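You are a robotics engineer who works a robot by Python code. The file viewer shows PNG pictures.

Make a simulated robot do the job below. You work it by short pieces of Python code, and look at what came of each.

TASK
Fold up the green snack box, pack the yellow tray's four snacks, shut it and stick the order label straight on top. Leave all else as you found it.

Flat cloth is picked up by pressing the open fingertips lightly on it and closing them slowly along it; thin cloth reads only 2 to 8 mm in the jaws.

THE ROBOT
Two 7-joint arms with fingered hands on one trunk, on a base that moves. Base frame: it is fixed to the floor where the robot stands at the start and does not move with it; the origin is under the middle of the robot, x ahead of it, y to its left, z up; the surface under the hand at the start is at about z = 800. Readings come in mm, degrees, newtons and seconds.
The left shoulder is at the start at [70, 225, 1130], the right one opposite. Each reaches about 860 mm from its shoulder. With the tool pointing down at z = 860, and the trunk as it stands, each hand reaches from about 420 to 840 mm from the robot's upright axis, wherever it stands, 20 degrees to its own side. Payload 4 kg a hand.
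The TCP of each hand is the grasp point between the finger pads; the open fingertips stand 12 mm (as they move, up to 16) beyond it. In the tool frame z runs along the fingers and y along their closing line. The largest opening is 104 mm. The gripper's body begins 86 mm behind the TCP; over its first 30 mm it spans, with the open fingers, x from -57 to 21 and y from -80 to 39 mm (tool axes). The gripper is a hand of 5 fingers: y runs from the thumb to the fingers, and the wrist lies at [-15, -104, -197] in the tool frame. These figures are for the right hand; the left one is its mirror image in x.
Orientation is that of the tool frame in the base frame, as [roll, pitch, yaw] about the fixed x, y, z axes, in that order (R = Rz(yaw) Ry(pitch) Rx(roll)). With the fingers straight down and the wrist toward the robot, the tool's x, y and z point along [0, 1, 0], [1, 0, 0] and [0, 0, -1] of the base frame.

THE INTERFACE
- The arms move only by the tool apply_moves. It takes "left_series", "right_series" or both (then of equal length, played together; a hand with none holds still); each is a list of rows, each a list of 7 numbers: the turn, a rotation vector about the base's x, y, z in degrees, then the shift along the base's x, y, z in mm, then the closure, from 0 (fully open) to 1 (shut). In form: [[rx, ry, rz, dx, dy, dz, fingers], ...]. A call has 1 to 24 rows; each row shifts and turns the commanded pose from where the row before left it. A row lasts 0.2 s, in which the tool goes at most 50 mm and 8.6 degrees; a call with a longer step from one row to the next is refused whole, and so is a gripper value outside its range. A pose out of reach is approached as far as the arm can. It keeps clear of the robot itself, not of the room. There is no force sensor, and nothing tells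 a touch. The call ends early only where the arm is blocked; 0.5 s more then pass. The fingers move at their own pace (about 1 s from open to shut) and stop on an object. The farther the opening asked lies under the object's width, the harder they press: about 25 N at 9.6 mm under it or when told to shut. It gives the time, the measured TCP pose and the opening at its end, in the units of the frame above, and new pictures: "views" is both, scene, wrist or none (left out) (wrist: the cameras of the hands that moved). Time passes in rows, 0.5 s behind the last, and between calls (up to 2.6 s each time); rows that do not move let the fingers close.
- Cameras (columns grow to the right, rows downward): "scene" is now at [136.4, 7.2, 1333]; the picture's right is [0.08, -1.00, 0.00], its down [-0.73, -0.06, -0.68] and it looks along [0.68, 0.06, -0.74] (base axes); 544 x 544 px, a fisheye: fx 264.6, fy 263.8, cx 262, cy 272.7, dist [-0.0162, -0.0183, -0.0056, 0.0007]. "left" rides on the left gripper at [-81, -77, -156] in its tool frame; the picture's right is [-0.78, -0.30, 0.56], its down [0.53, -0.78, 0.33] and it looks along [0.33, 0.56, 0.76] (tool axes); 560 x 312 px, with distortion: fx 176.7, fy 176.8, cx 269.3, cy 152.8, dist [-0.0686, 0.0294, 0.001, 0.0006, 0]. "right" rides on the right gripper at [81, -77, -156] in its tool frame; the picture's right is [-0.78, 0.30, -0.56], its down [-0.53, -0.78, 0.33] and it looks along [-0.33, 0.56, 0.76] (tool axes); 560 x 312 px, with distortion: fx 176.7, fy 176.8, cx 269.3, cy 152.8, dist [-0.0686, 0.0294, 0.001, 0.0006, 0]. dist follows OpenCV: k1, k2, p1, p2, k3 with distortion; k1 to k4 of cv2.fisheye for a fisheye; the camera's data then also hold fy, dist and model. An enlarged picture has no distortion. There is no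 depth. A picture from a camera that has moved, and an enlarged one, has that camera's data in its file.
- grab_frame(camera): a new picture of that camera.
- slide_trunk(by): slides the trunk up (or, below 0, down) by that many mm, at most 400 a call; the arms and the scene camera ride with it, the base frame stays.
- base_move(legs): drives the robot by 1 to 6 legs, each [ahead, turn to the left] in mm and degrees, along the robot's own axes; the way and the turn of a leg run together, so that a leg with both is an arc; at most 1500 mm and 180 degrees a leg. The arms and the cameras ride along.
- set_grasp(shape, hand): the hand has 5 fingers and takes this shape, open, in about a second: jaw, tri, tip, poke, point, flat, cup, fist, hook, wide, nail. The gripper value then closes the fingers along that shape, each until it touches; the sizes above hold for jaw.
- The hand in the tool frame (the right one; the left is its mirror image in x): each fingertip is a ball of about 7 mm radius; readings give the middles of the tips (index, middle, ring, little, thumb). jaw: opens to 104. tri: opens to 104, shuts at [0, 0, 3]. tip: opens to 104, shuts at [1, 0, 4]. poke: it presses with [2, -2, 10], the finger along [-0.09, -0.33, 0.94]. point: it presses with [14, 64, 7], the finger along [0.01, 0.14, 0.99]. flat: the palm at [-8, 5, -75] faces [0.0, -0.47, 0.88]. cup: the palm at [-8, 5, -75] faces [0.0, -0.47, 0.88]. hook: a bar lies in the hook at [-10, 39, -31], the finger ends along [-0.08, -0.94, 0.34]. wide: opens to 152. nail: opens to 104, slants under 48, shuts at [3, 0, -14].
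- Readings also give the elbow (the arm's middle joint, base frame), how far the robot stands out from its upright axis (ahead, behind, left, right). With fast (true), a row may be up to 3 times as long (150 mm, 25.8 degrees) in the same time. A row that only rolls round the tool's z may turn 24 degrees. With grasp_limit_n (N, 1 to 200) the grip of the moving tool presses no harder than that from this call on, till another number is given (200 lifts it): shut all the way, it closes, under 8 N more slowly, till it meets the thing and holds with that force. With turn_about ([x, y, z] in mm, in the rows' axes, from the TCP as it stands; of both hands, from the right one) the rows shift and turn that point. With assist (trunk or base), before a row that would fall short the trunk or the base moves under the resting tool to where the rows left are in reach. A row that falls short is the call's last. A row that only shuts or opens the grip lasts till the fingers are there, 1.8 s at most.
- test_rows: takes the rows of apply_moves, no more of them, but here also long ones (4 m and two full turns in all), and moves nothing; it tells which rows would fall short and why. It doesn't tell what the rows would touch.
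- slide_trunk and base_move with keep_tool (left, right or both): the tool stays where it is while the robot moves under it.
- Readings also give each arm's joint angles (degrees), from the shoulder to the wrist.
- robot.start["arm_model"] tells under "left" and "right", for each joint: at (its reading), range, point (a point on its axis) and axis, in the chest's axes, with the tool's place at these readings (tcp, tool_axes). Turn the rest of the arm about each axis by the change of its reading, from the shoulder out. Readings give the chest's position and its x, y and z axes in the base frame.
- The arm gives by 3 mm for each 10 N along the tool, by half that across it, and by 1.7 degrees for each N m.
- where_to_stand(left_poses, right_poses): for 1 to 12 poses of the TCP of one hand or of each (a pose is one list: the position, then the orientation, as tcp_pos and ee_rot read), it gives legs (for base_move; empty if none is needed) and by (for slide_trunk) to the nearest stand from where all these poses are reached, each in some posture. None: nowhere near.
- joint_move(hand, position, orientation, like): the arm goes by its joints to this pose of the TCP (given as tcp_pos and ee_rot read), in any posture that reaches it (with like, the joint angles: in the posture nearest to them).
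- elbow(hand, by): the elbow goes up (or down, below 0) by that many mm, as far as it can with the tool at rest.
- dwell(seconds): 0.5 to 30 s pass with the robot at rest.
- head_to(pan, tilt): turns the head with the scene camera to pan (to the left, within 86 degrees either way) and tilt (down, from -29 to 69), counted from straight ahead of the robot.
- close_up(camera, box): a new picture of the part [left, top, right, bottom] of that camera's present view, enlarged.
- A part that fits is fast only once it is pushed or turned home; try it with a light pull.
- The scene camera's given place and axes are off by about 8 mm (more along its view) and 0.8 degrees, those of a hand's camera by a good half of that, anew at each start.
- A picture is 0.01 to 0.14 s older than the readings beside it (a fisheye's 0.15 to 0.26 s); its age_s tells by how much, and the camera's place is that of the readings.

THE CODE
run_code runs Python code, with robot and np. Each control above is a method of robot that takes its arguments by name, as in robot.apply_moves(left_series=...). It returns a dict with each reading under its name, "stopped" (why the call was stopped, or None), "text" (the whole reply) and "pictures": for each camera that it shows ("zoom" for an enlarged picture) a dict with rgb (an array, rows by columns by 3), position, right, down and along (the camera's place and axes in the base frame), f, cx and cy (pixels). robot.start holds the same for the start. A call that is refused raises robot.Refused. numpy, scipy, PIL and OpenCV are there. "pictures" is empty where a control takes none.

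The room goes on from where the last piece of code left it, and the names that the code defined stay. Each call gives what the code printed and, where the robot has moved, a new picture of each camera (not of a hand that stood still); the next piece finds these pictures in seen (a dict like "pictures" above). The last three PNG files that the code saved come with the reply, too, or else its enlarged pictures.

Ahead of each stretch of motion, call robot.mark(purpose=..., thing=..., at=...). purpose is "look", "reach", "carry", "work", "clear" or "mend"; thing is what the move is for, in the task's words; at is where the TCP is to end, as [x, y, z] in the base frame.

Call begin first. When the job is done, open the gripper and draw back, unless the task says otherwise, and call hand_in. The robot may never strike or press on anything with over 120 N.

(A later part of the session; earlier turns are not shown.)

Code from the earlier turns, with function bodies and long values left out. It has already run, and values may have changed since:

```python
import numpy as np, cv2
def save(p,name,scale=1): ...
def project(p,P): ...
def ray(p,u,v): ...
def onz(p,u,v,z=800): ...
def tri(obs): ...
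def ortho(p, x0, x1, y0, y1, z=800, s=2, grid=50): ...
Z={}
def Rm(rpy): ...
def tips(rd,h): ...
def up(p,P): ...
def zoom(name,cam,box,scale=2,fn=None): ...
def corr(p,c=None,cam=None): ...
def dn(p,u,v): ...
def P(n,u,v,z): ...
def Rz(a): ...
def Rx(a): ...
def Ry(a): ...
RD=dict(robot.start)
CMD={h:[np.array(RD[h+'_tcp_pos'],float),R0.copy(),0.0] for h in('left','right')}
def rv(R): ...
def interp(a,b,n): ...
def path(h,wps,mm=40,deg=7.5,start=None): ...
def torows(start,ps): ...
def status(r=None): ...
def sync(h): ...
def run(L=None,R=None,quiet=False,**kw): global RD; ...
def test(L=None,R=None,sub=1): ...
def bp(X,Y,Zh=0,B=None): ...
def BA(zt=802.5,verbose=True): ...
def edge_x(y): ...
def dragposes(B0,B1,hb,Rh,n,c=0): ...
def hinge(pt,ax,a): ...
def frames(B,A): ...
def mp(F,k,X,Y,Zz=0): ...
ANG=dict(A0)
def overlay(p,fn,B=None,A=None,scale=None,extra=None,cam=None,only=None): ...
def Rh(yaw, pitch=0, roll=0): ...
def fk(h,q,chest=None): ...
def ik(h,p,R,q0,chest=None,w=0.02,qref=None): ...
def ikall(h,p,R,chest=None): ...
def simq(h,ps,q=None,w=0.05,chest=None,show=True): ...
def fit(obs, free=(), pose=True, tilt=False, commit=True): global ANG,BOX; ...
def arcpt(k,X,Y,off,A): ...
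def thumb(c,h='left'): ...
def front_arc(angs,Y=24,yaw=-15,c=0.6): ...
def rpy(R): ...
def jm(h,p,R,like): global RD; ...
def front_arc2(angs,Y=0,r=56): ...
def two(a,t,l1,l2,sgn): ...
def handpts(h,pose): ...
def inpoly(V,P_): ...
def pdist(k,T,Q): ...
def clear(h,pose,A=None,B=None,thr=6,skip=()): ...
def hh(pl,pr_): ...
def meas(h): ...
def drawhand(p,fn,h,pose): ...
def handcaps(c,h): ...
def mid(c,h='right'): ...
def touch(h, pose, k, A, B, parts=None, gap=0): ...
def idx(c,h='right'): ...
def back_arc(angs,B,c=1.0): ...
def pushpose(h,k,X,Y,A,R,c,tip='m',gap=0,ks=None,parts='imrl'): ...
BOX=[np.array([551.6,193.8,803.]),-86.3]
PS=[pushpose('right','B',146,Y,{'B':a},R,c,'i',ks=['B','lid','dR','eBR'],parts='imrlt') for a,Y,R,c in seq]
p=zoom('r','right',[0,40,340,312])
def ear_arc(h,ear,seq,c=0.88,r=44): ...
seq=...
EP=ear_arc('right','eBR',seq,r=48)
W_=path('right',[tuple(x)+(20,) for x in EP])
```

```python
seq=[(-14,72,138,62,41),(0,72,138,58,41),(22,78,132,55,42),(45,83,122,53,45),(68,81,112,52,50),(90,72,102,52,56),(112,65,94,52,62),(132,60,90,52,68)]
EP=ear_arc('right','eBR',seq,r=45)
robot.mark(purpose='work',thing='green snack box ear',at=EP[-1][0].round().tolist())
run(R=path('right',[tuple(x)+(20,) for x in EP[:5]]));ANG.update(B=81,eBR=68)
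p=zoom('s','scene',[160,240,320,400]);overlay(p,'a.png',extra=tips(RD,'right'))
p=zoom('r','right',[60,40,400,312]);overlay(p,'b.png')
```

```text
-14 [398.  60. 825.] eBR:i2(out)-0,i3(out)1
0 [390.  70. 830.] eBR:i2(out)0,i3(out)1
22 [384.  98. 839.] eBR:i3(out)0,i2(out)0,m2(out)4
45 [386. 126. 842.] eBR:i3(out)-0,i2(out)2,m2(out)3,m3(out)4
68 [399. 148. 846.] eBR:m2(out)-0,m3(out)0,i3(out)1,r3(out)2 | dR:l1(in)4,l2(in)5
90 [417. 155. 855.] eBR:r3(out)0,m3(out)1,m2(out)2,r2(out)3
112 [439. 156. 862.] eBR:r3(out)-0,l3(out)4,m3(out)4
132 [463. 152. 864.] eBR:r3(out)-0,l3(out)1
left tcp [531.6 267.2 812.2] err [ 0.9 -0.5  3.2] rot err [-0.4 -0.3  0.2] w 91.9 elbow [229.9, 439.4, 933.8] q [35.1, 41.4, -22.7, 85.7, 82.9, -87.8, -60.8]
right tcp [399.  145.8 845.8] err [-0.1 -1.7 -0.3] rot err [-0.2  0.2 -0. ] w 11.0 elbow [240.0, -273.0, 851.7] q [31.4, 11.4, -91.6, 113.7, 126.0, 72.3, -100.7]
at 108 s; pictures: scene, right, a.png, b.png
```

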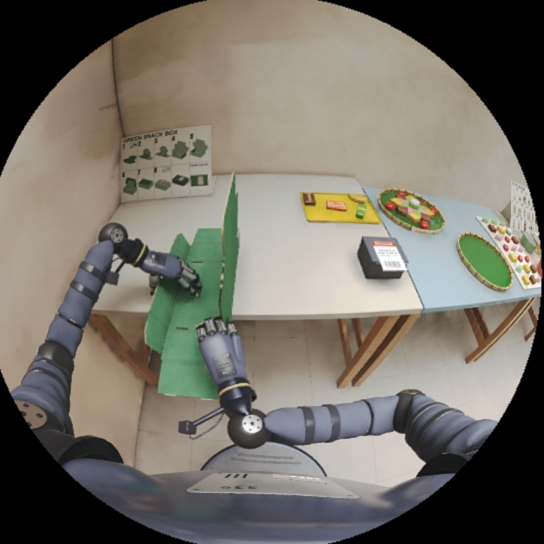

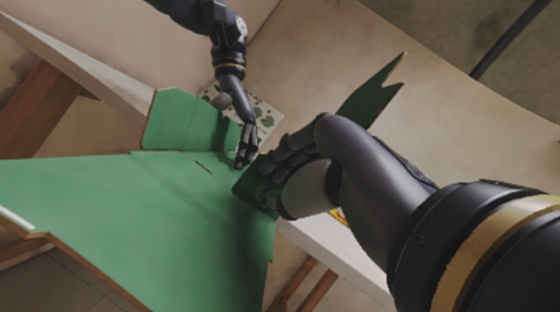

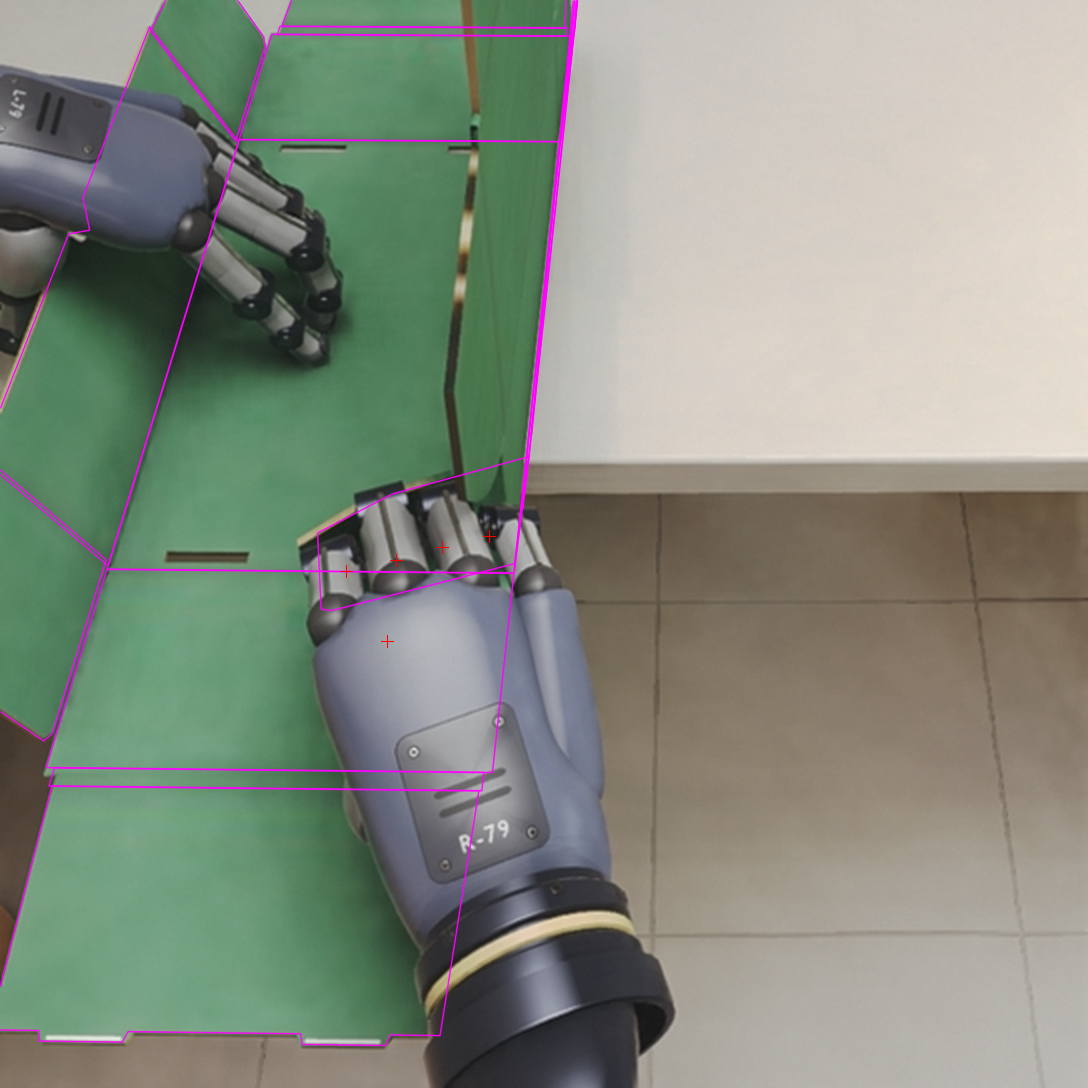

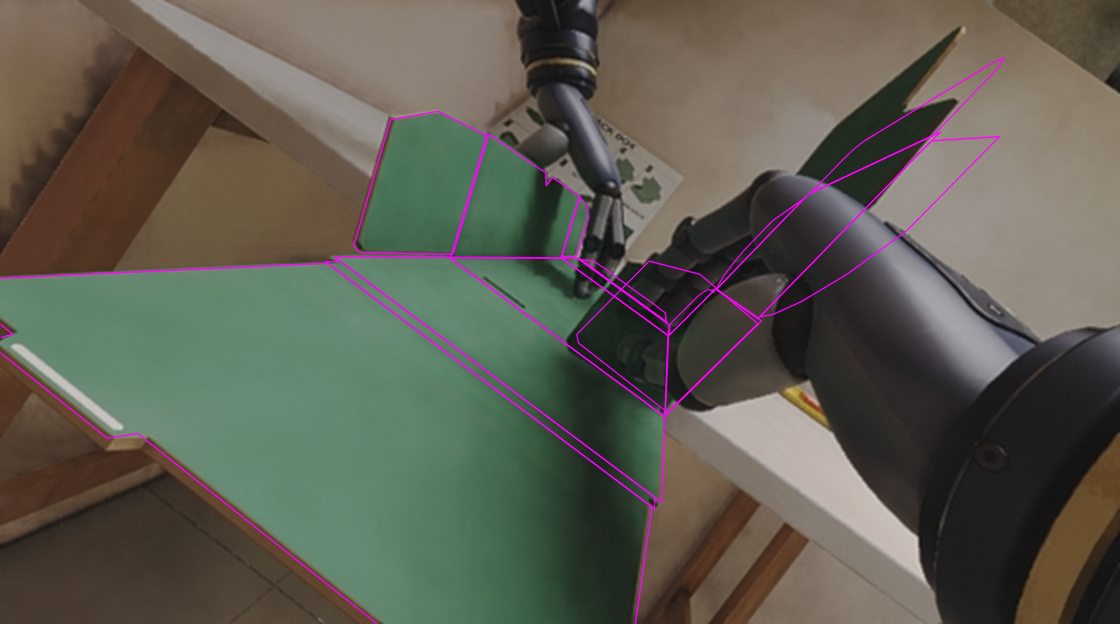

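```python
run(R=path('right',[tuple(x)+(14,) for x in EP[5:]]));ANG.update(B=65,eBR=130)
p=zoom('s','scene',[160,200,330,380]);overlay(p,'a.png',extra=tips(RD,'right'))
p=zoom('r','right',[60,40,400,312]);overlay(p,'b.png')
p=zoom('l','left',[180,0,460,220]);overlay(p,'c.png');print(RD['right_fingertips'])
```

```text
left tcp [531.8 264.9 812.9] err [ 1.1 -2.8  3.9] rot err [-0.7 -0.4  0.5] w 101.1 elbow [231.9, 436.3, 929.5] q [34.9, 41.4, -22.5, 85.8, 83.0, -87.4, -60.8]
right tcp [462.  152.6 863.7] err [-1.1  0.8 -0.7] rot err [ 0.2  0.  -0. ] w 11.0 elbow [248.9, -185.6, 852.7] q [33.1, -3.8, -86.1, 97.8, 124.7, 89.6, -101.7]
[[6.3, 14.3, 4.4], [-11.1, 14.4, 4.8], [-26.9, 13.0, 0.2], [-42.6, 16.6, -13.4], [-0.4, -14.0, 2.3]]
at 112 s; pictures: scene, right, left, a.png, b.png, c.png
```

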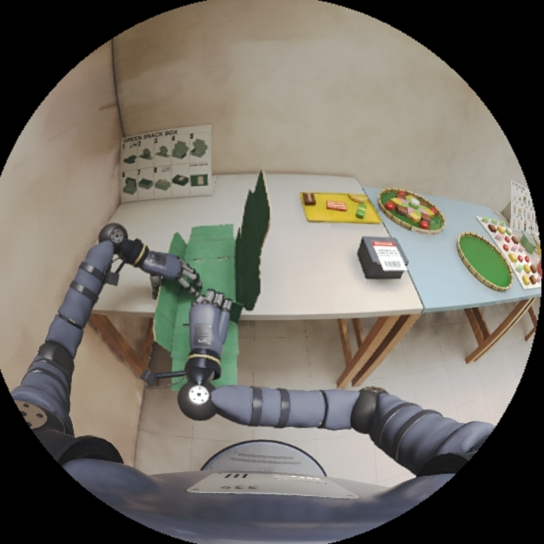

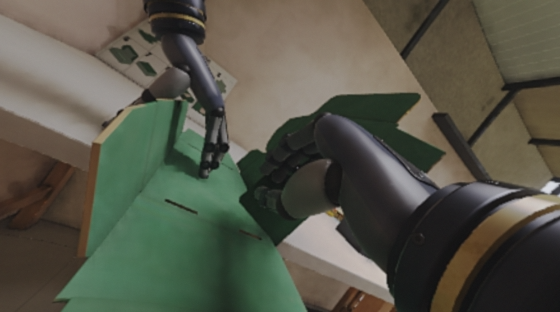

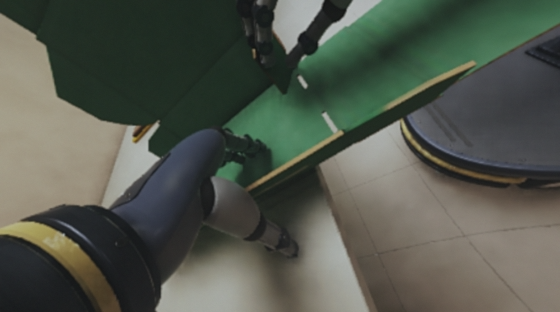

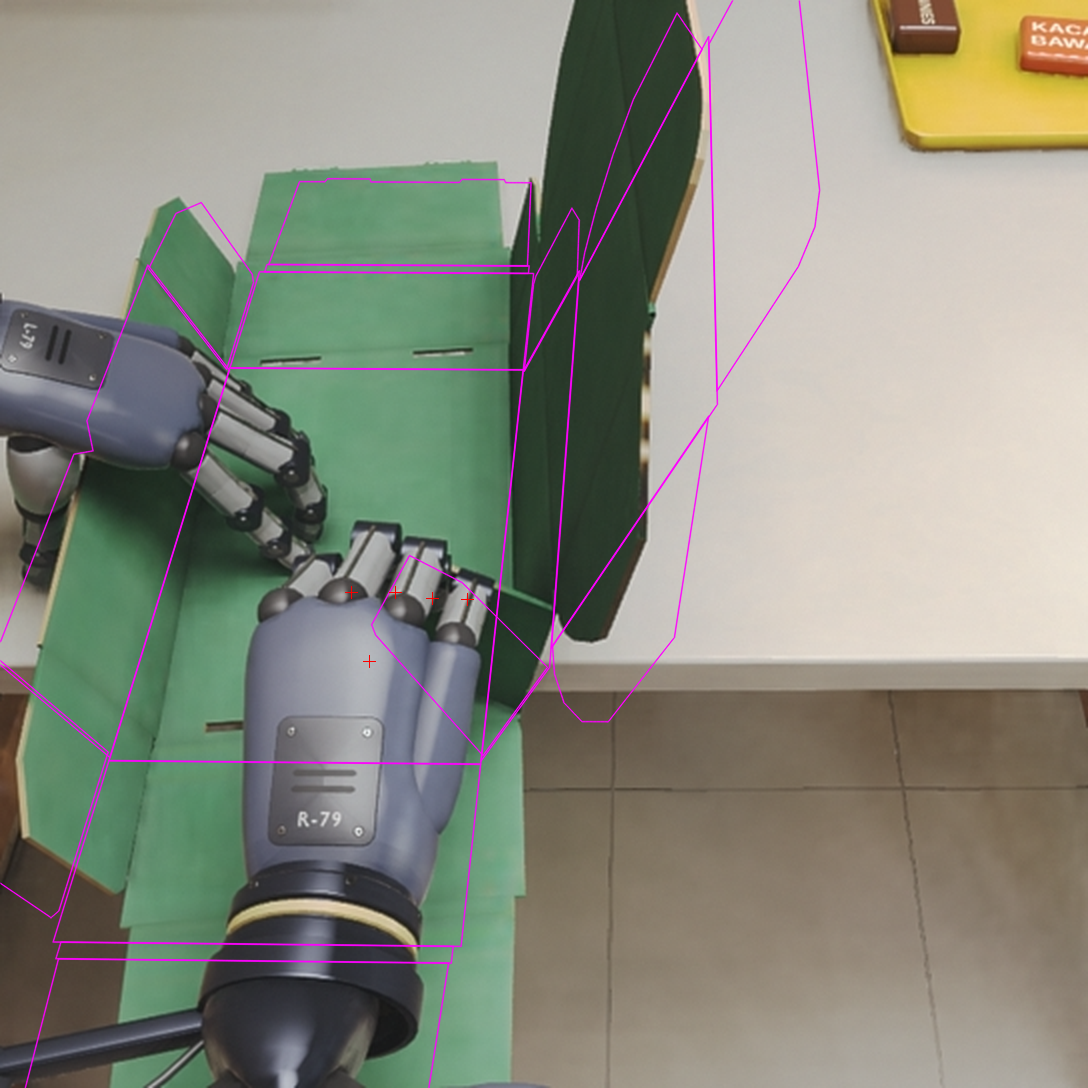

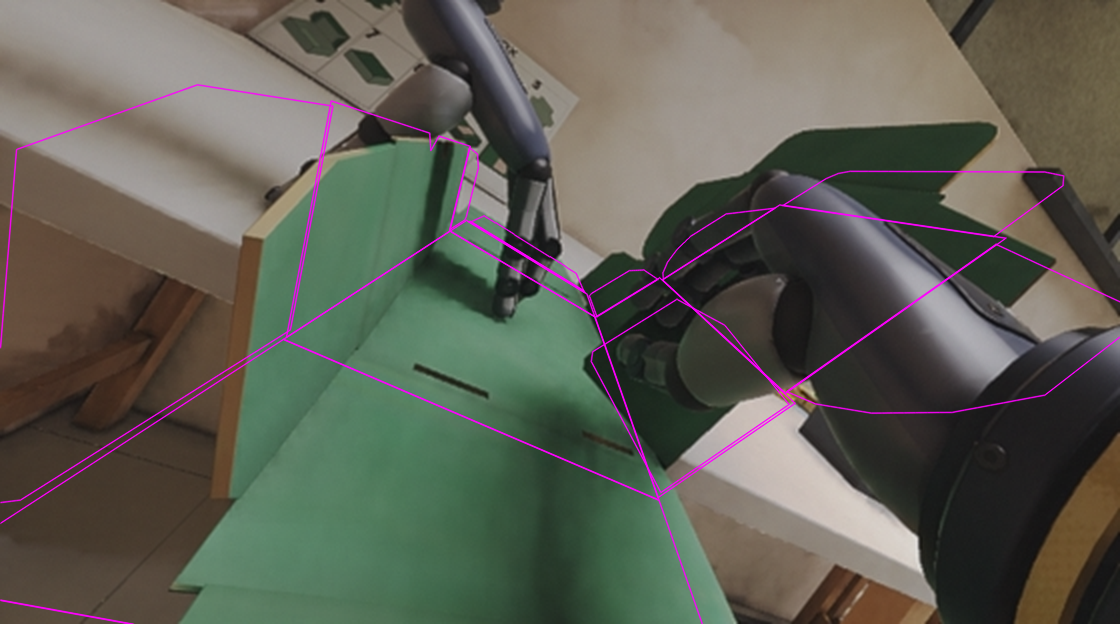

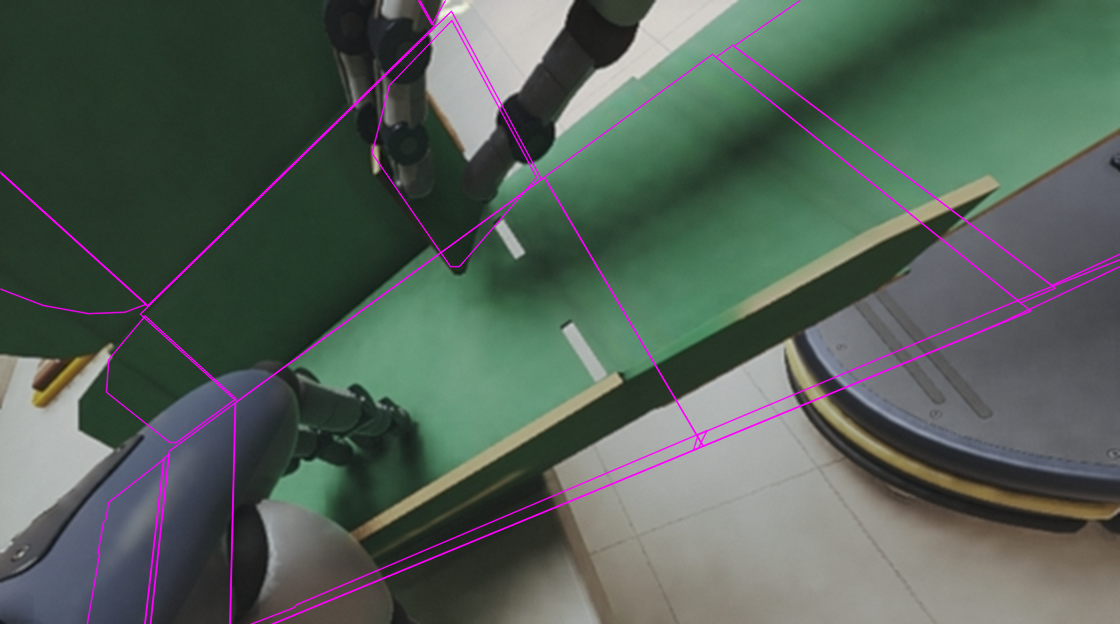

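```python
BOX[1]=-80;ANG.update(B=72,eBR=105)
fit([('s',290,360,'base',-41,111.5),('s',442,351,'base',41,111.5),('s',266,173,'IL',-70.5,279.5),('s',496,162,'IL',70.5,279.5),('s',525,893,'SR',78,-195.5),('s',120,926,'SR',-78,-195.5),('s',39,646,'F',-154.3,-116),('s',553,609,'B',155.5,-116),('s',650,322,'lid',304.5,-107.5),('s',458,569,'eBR',149.5,-162.5),('r',451,381,'base',-41,-111.5),('r',608,443,'base',41,-111.5),('r',584,367,'eBR',83,-188),('l',458,274,'eBR',82,-187),('l',374,172,'eBR',136,-188),('l',617,376,'F',-154.3,-116),('l',510,240,'base',41,-111.5)],free=['F','B','lid','eBR'])
overlay(Z['s'],'a.png',extra=tips(RD,'right'));overlay(Z['l'],'c.png')
print((tips(RD,'right')-BOX[0])@Rz(BOX[1]));print((tips(RD,'left')-BOX[0])@Rz(BOX[1]))
```

```text
box [567.6 191.  803. ] [-80.8] {'F': np.float64(72.1), 'B': np.float64(73.7), 'lid': np.float64(2.1), 'eBR': np.float64(114.4)} res [1.1 1.3 0.5 0.6 1.8 2.4 0.7 3.6 2.6 4.6 0.5 1.1 5.4 0.8 0.7 3.8 2. ]
[[  15.98955557  -97.62563937   69.28158224]
 [  33.34733502  -98.88477302   69.05338241]
 [  48.66197654 -104.83629391   70.72704732]
 [  63.53301223 -114.77757613   81.88201057]
 [  20.79497472 -117.24175131   48.25050763]]
[[ -22.10866315  -27.69957945    8.33970647]
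 [ -18.46522928  -11.68091455    7.85209564]
 [ -19.58397253    5.77708942   11.02644771]
 [ -23.15064829   20.8749797    30.61809218]
 [-137.81388531  -24.9379105     5.64067904]]
at 112 s; pictures: a.png, c.png
```

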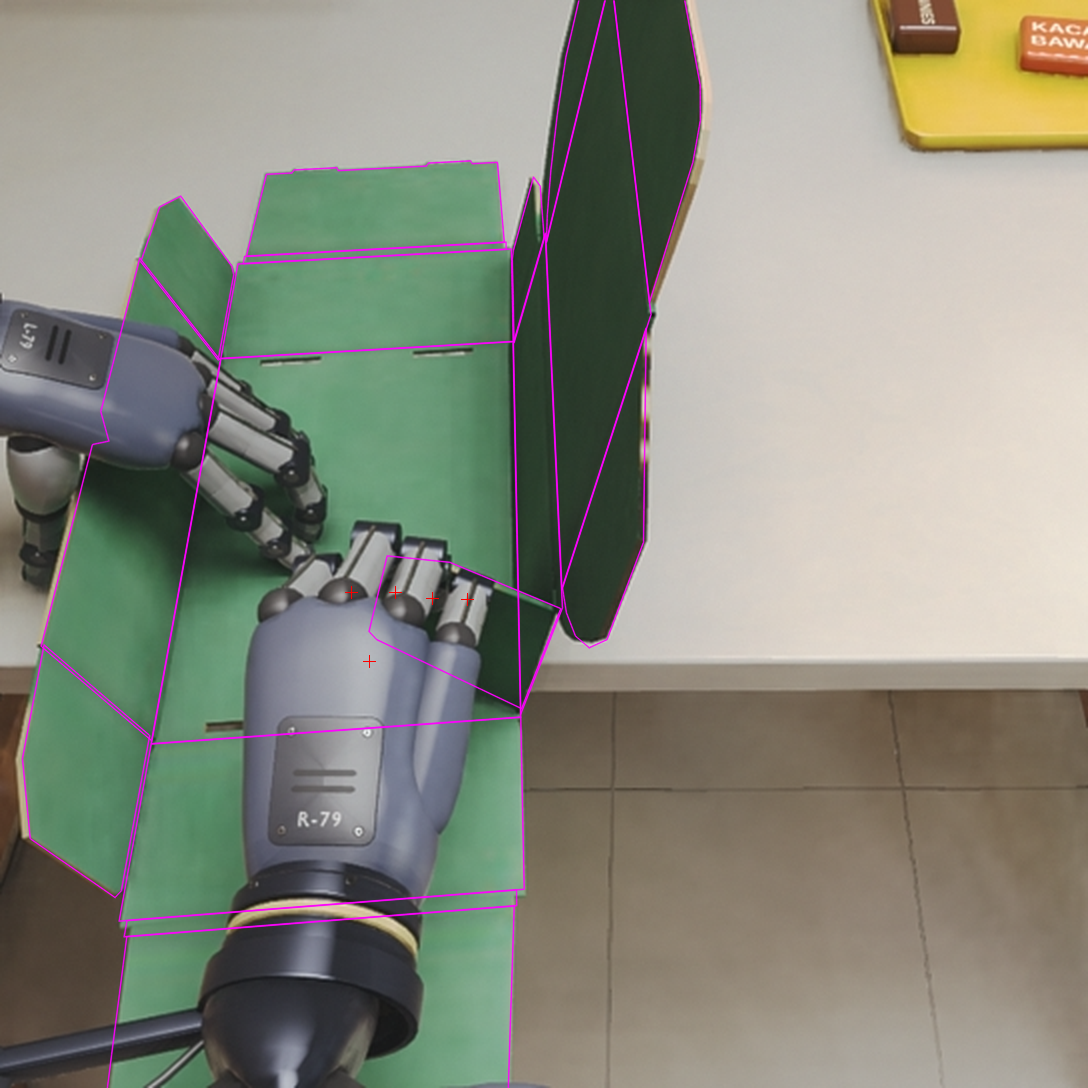

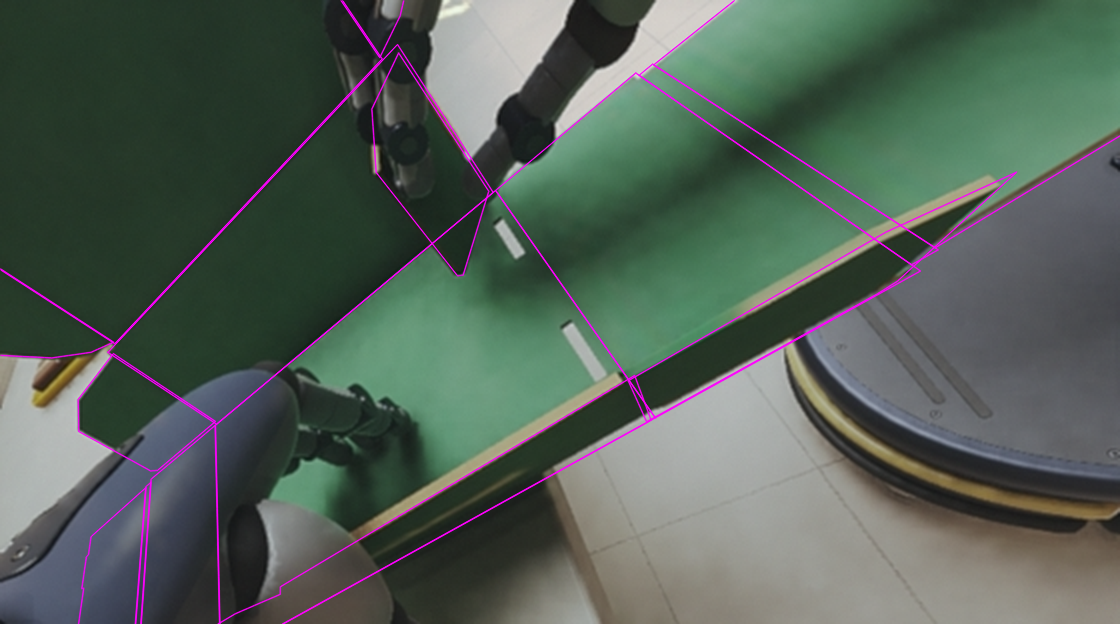

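```python
CL=CMD['left'];run(L=path('left',[(CL[0]+[0,0,-3],Rh(-79.6,-1.5),0,2)]),quiet=True)
q=CMD['right'][0]+Rz(BOX[1])@np.array([5,15,-10])
run(R=path('right',[(q,None,None,5)]));ANG.update(B=70,eBR=130)
p=zoom('s','scene',[160,200,330,380]);overlay(p,'a.png',extra=tips(RD,'right'))
p=zoom('r','right',[60,40,400,312]);overlay(p,'b.png')
p=zoom('l','left',[180,0,460,220]);overlay(p,'c.png');print(RD['right_fingertips'])
```

```text
left tcp [532.6 265.7 814.8] err [ 1.9 -2.   8.8] rot err [-1.8 -0.9  0.1] w 103.1 elbow [232.6, 435.9, 935.3] q [35.8, 41.3, -23.4, 86.1, 81.8, -88.0, -60.0]
right tcp [479.9 149.3 855.1] err [1.2 0.1 0.7] rot err [ 0.2  0.  -0. ] w 11.0 elbow [253.3, -187.2, 857.8] q [33.6, -3.0, -85.0, 95.4, 125.3, 87.0, -99.8]
[[6.3, 14.3, 4.4], [-11.1, 14.4, 4.8], [-27.4, 14.4, 0.2], [-42.6, 16.6, -13.4], [-0.4, -14.0, 2.3]]
at 114 s; pictures: scene, right, a.png, b.png, c.png
```

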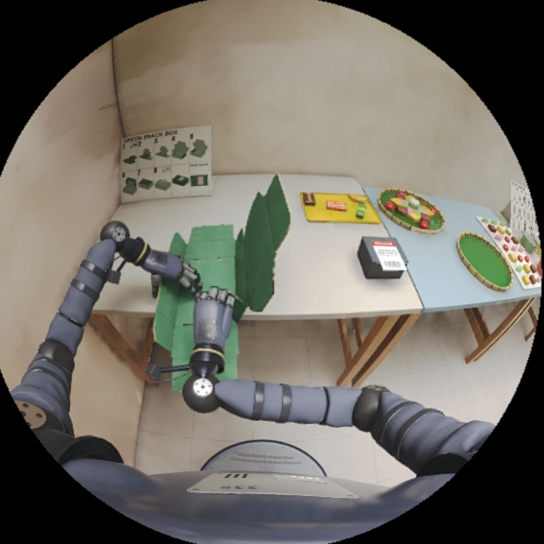

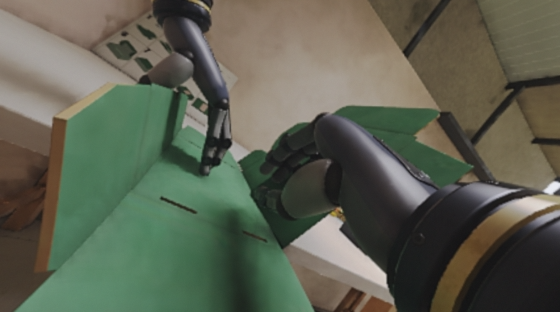

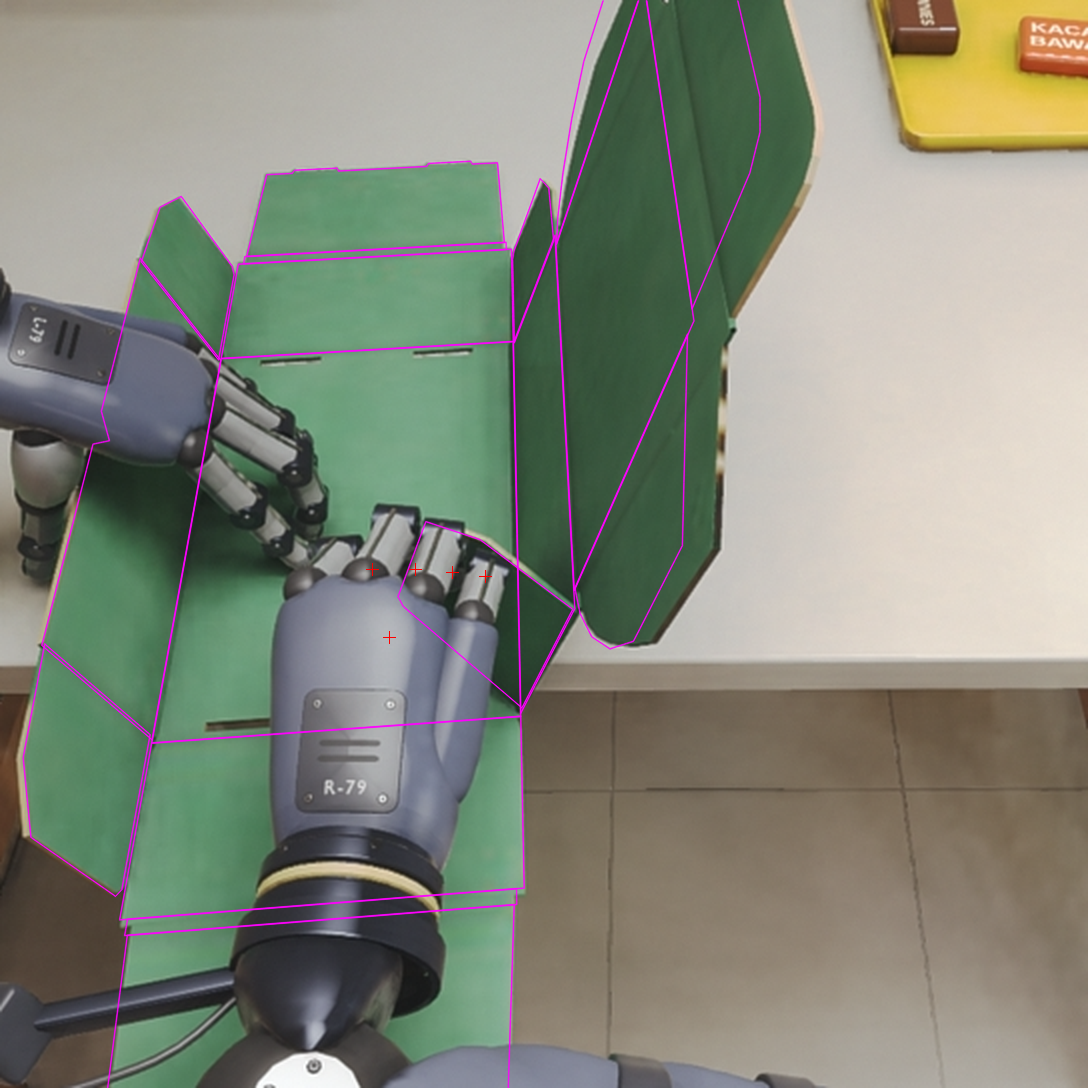

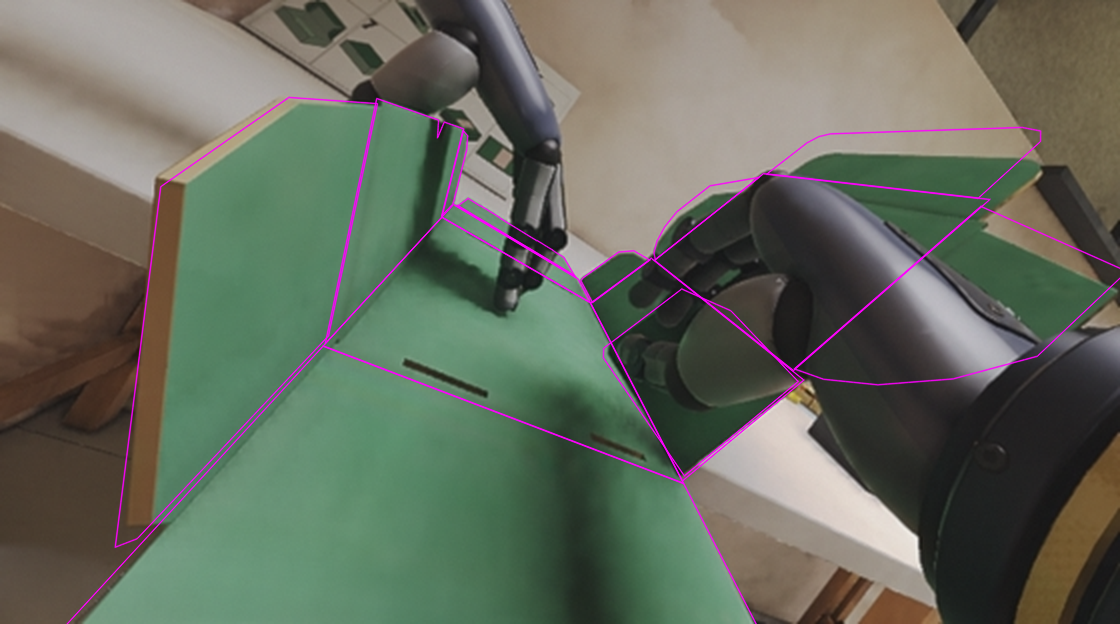

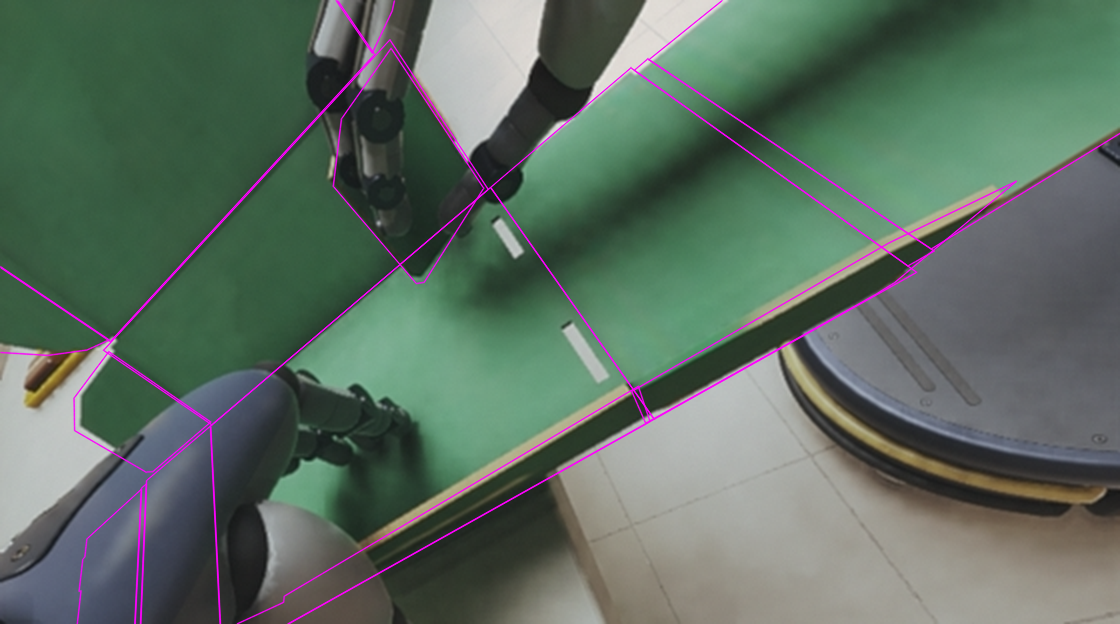

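```python
q=CMD['right'][0]+Rz(BOX[1])@np.array([5,6,0])
run(R=path('right',[(q,None,None,4),(None,None,None)]),quiet=True)
p=zoom('s','scene',[160,200,330,380]);overlay(p,'c.png',A={**ANG,'B':66,'eBR':137})
q1=bp(28,-125,60);q2=bp(40,-185,75)
robot.mark(purpose='clear',thing='green snack box ear',at=q2.round().tolist())
run(R=path('right',[(q1,Rh(BOX[1]+98,52),None,16),(q2,Rh(BOX[1]+115,50),None,22)]));ANG.update(B=72,eBR=72,lid=0)
p=zoom('s','scene',[160,200,330,380]);overlay(p,'a.png',extra=tips(RD,'right'))
p=zoom('l','left',[180,0,460,220]);overlay(p,'b.png')
```

```text
left tcp [532.6 265.6 814.4] err [ 1.9 -2.1  8.4] rot err [-1.7 -0.8  0.1] w 103.1 elbow [233.8, 436.5, 936.7] q [35.9, 41.3, -23.5, 86.1, 81.8, -88.1, -60.0]
right tcp [393.  123.8 878.1] err [1.6 1.8 0.1] rot err [ 0.2 -0.2 -0.1] w 10.9 elbow [280.0, -315.5, 889.7] q [41.6, 19.3, -94.8, 124.8, 136.7, 70.0, -100.5]
at 117 s; pictures: scene, right, c.png, a.png, b.png
```

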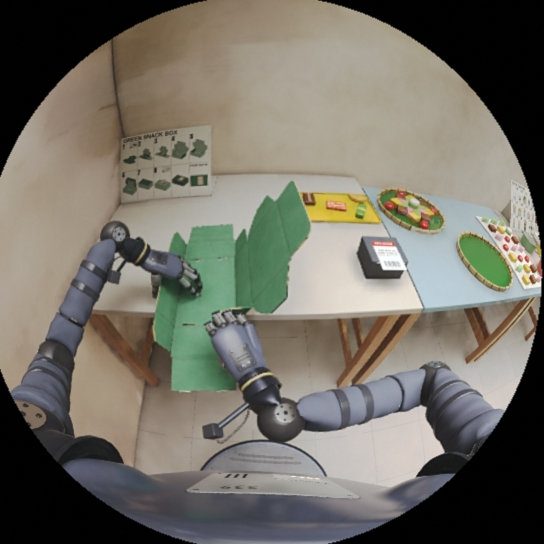

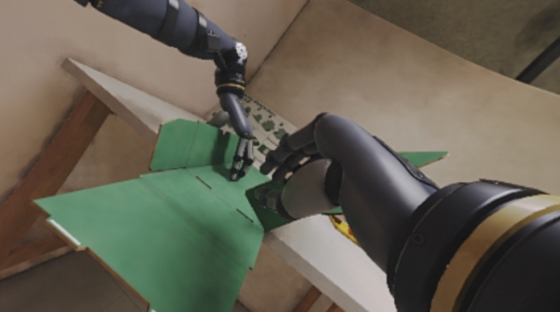

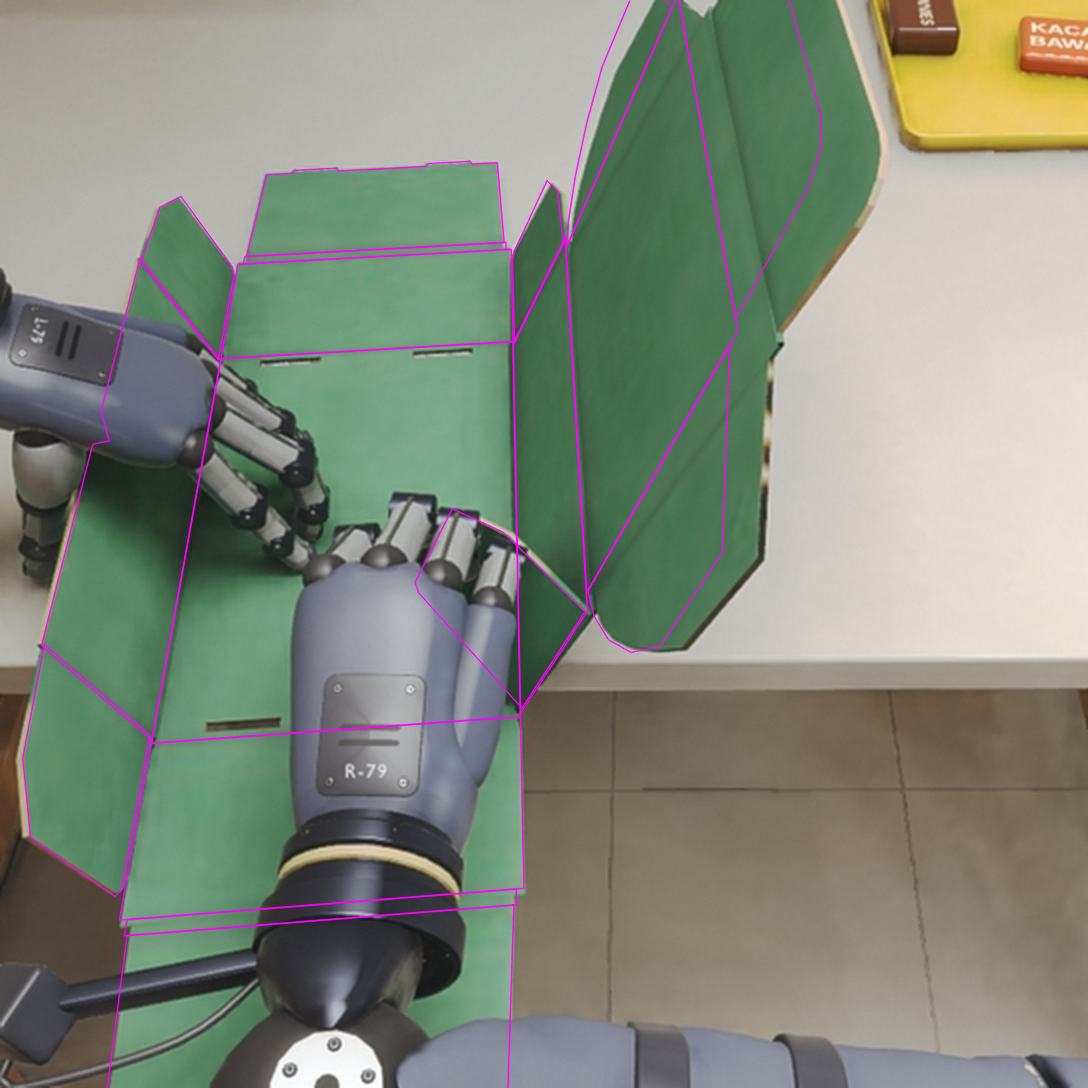

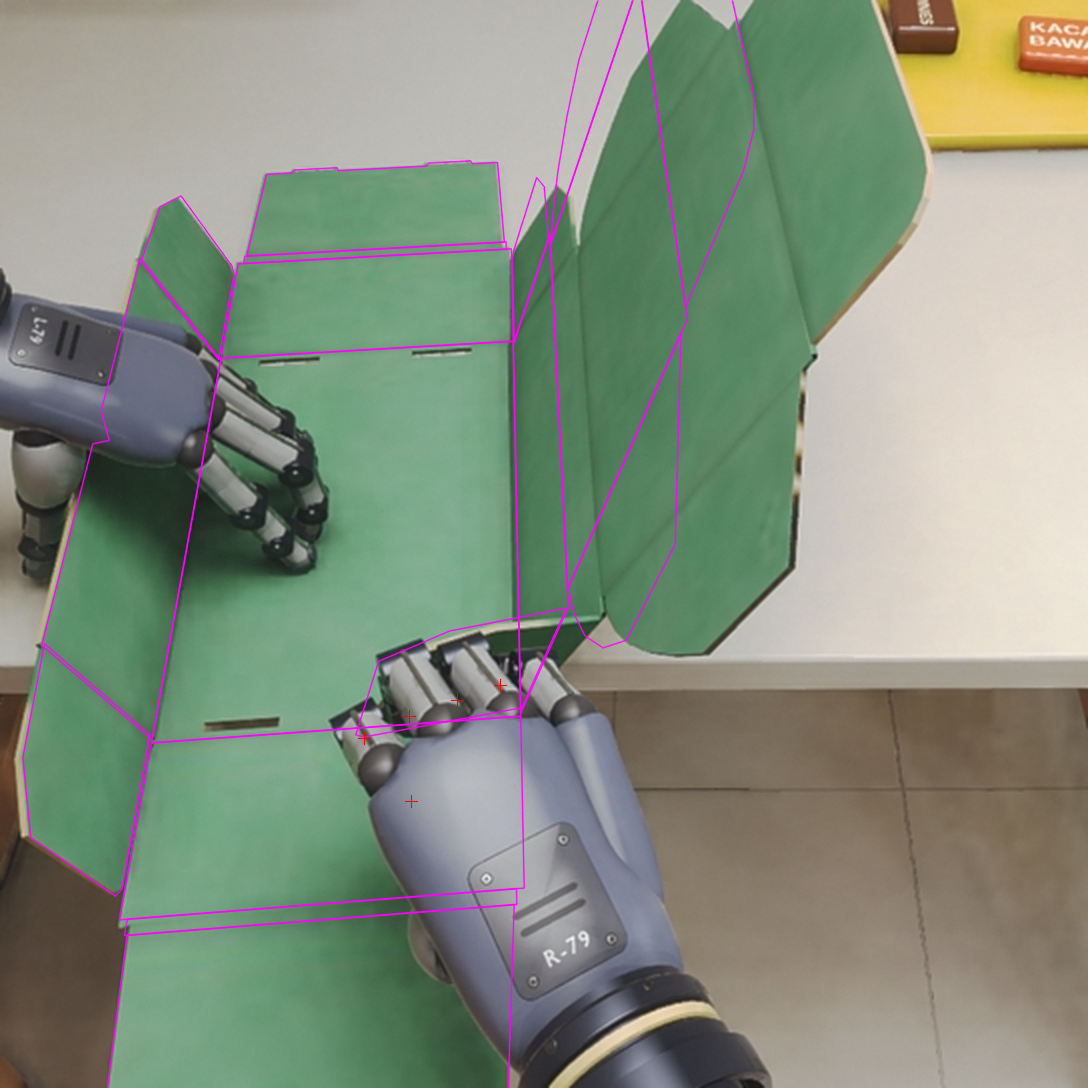

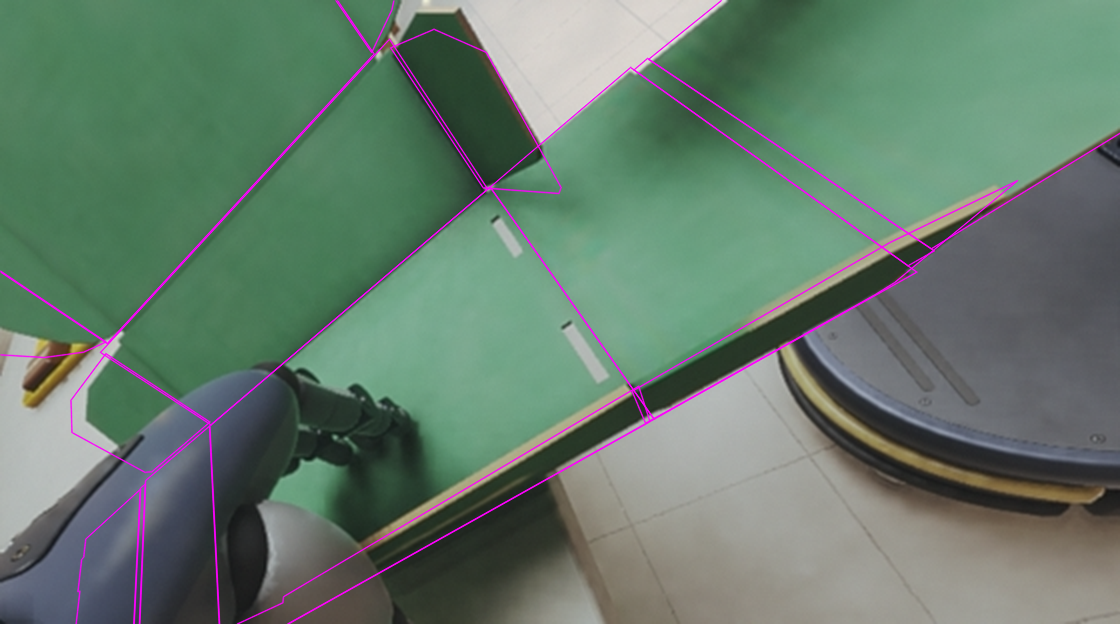

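```python
ANG.update(B=60)
fit([('s',603,612,'B',155.5,-116),('s',812,360,'lid',304.5,-107.5),('s',793,568,'dR',272,-176),('l',541,150,'eBR',82,-187),('l',460,9,'eBR',136,-188),('l',416,8,'eBR',149.5,-162.5)],free=['B','lid','eBR'],pose=False)
seq=[(52,-150,Rh(BOX[1]+135,66),0.88),(54,-112,Rh(BOX[1]+136,66),0.88),(70,-104,Rh(BOX[1]+134,62),0.88),(89,-102,Rh(BOX[1]+132,60),0.88),(72,-106,Rh(BOX[1]+134,63),0.88),(55,-125,Rh(BOX[1]+135,66),0.88)]
PS=[]
for a,Y,R,c in seq:
    A=dict(ANG);A['B']=a;t=mp(frames(BOX,A),'B',138,Y,-9)
    x=[t-R@idx(c),R,c]
    PS.append(touch('right',x,['B','lid','dR'],{'B':a},BOX,parts='imrlt'))
pre=[(bp(75,-208,62),Rh(BOX[1]+124,58),0.88,30),(bp(118,-198,42),Rh(BOX[1]+132,65),0.88,30)]
post=[(bp(175,-170,60),Rh(BOX[1]+132,67),0.88,35),([405,-120,885],Rh(40,68),0.88,45)]
W_=path('right',pre+[tuple(x)+(22,) for x in PS]+post)
for x in W_: print(((x[0]-BOX[0])@Rz(BOX[1])).round(),clear('right',x,thr=3))
test(R=W_)
```

```text
box [567.6 191.  803. ] [-80.8] {'B': np.float64(60.1), 'lid': np.float64(-0.4), 'eBR': np.float64(71.3)} res [1.4 2.2 0.7 2.3 0.7 1.3]
[  58. -197.   68.] 
[  75. -208.   62.] 
[  97. -203.   52.] 
[ 118. -198.   42.] 
[ 125. -183.   37.] 
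[ 132. -167.   31.] 
[ 139. -152.   26.] 
[ 139. -133.   26.] 
[ 139. -114.   27.] 
[ 129. -110.   35.] B:i2(out)-1,i3(out)0 | lid:i2(out)2,m1(out)3,i3(out)3 | eBR:i2(out)0,i3(out)1 | dR:i1(out)-3,i2(out)-2,i3(out)1,m1(out)2
[ 119. -107.   43.] B:i3(in)-7,i2(in)-3,m3(out)-2,m2(out)-0 | lid:m2(in)-8,m1(in)-7,m3(out)-5,i2(in)-3 | eBR:i2(in)-1,i3(in)-1 | dR:m1(out)-10,i1(out)-9,m2(in)-7,i2(in)-3
[ 109. -106.   46.] B:m3(in)-7,r3(out)1,m2(in)1 | lid:r1(out)-8,r2(out)-7,r3(out)-3,m3(in)-2 | eBR:i2(in)2 | dR:m1(out)-9,i1(in)-7,palm(out)-4,r1(out)-4
[  99. -105.   50.] B:r3(in)-8,t2(out)-7 | lid:r1(in)-7,r3(in)-6,r2(in)-3,l1(out)0 | eBR:t2(in)-3 | dR:palm(in)-15,r1(out)-9,m1(in)-3
[ 116. -108.   44.] B:m3(out)-5,i3(in)-4,m2(in)-1,i2(in)-1 | lid:m2(in)-9,m3(in)-8,m1(in)-4,i2(in)1 | eBR:i2(in)-2,i3(in)-2 | dR:m1(out)-10,i1(out)-9,m2(in)-5,i2(in)-0
[ 127. -118.   36.] B:i2(out)-0,i3(out)0 | eBR:i2(out)1,i3(out)1 | dR:i1(out)-6,i2(out)-5,m1(out)-0,i3(out)1
[ 138. -127.   28.] 
[ 157. -148.   44.] 
[ 175. -170.   60.] 
[ 210. -183.   67.] 
[ 246. -197.   75.] 
[ 281. -210.   82.] 
every row is in reach
right fingertips at the last pose, as now bent (base frame): [[408.0, -109.0, 897.0], [419.0, -122.0, 897.0], [427.0, -138.0, 899.0], [428.0, -157.0, 905.0], [403.0, -121.0, 871.0]]
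at 117 s; pictures: scene
```

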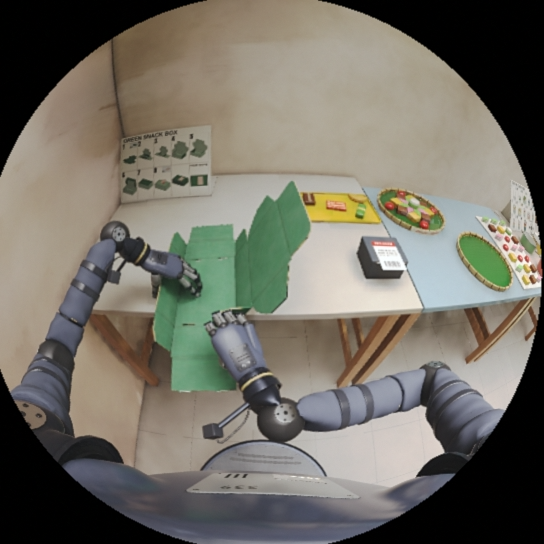

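```python
robot.mark(purpose='work',thing='green snack box back wall',at=PS[3][0].round().tolist())
run(R=W_[:16],quiet=True)
robot.mark(purpose='clear',thing='green snack box',at=W_[-1][0].round().tolist())
run(R=W_[16:]);ANG['B']=72
p=zoom('s','scene',[140,160,360,400]);overlay(p,'a.png')
```

```text
left tcp [532.7 265.6 814.5] err [ 2.  -2.1  8.5] rot err [-1.7 -0.8  0.1] w 103.1 elbow [233.8, 436.5, 936.7] q [35.9, 41.3, -23.4, 86.2, 81.9, -88.2, -59.9]
right tcp [ 405.1 -119.9  886.8] err [0.1 0.1 1.8] rot err [-0.2 -0.3  0. ] w 11.4 elbow [159.7, -525.4, 1024.0] q [42.1, 68.8, -100.0, 127.0, 79.4, 54.4, -37.4]
at 122 s; pictures: scene, right, a.png
```

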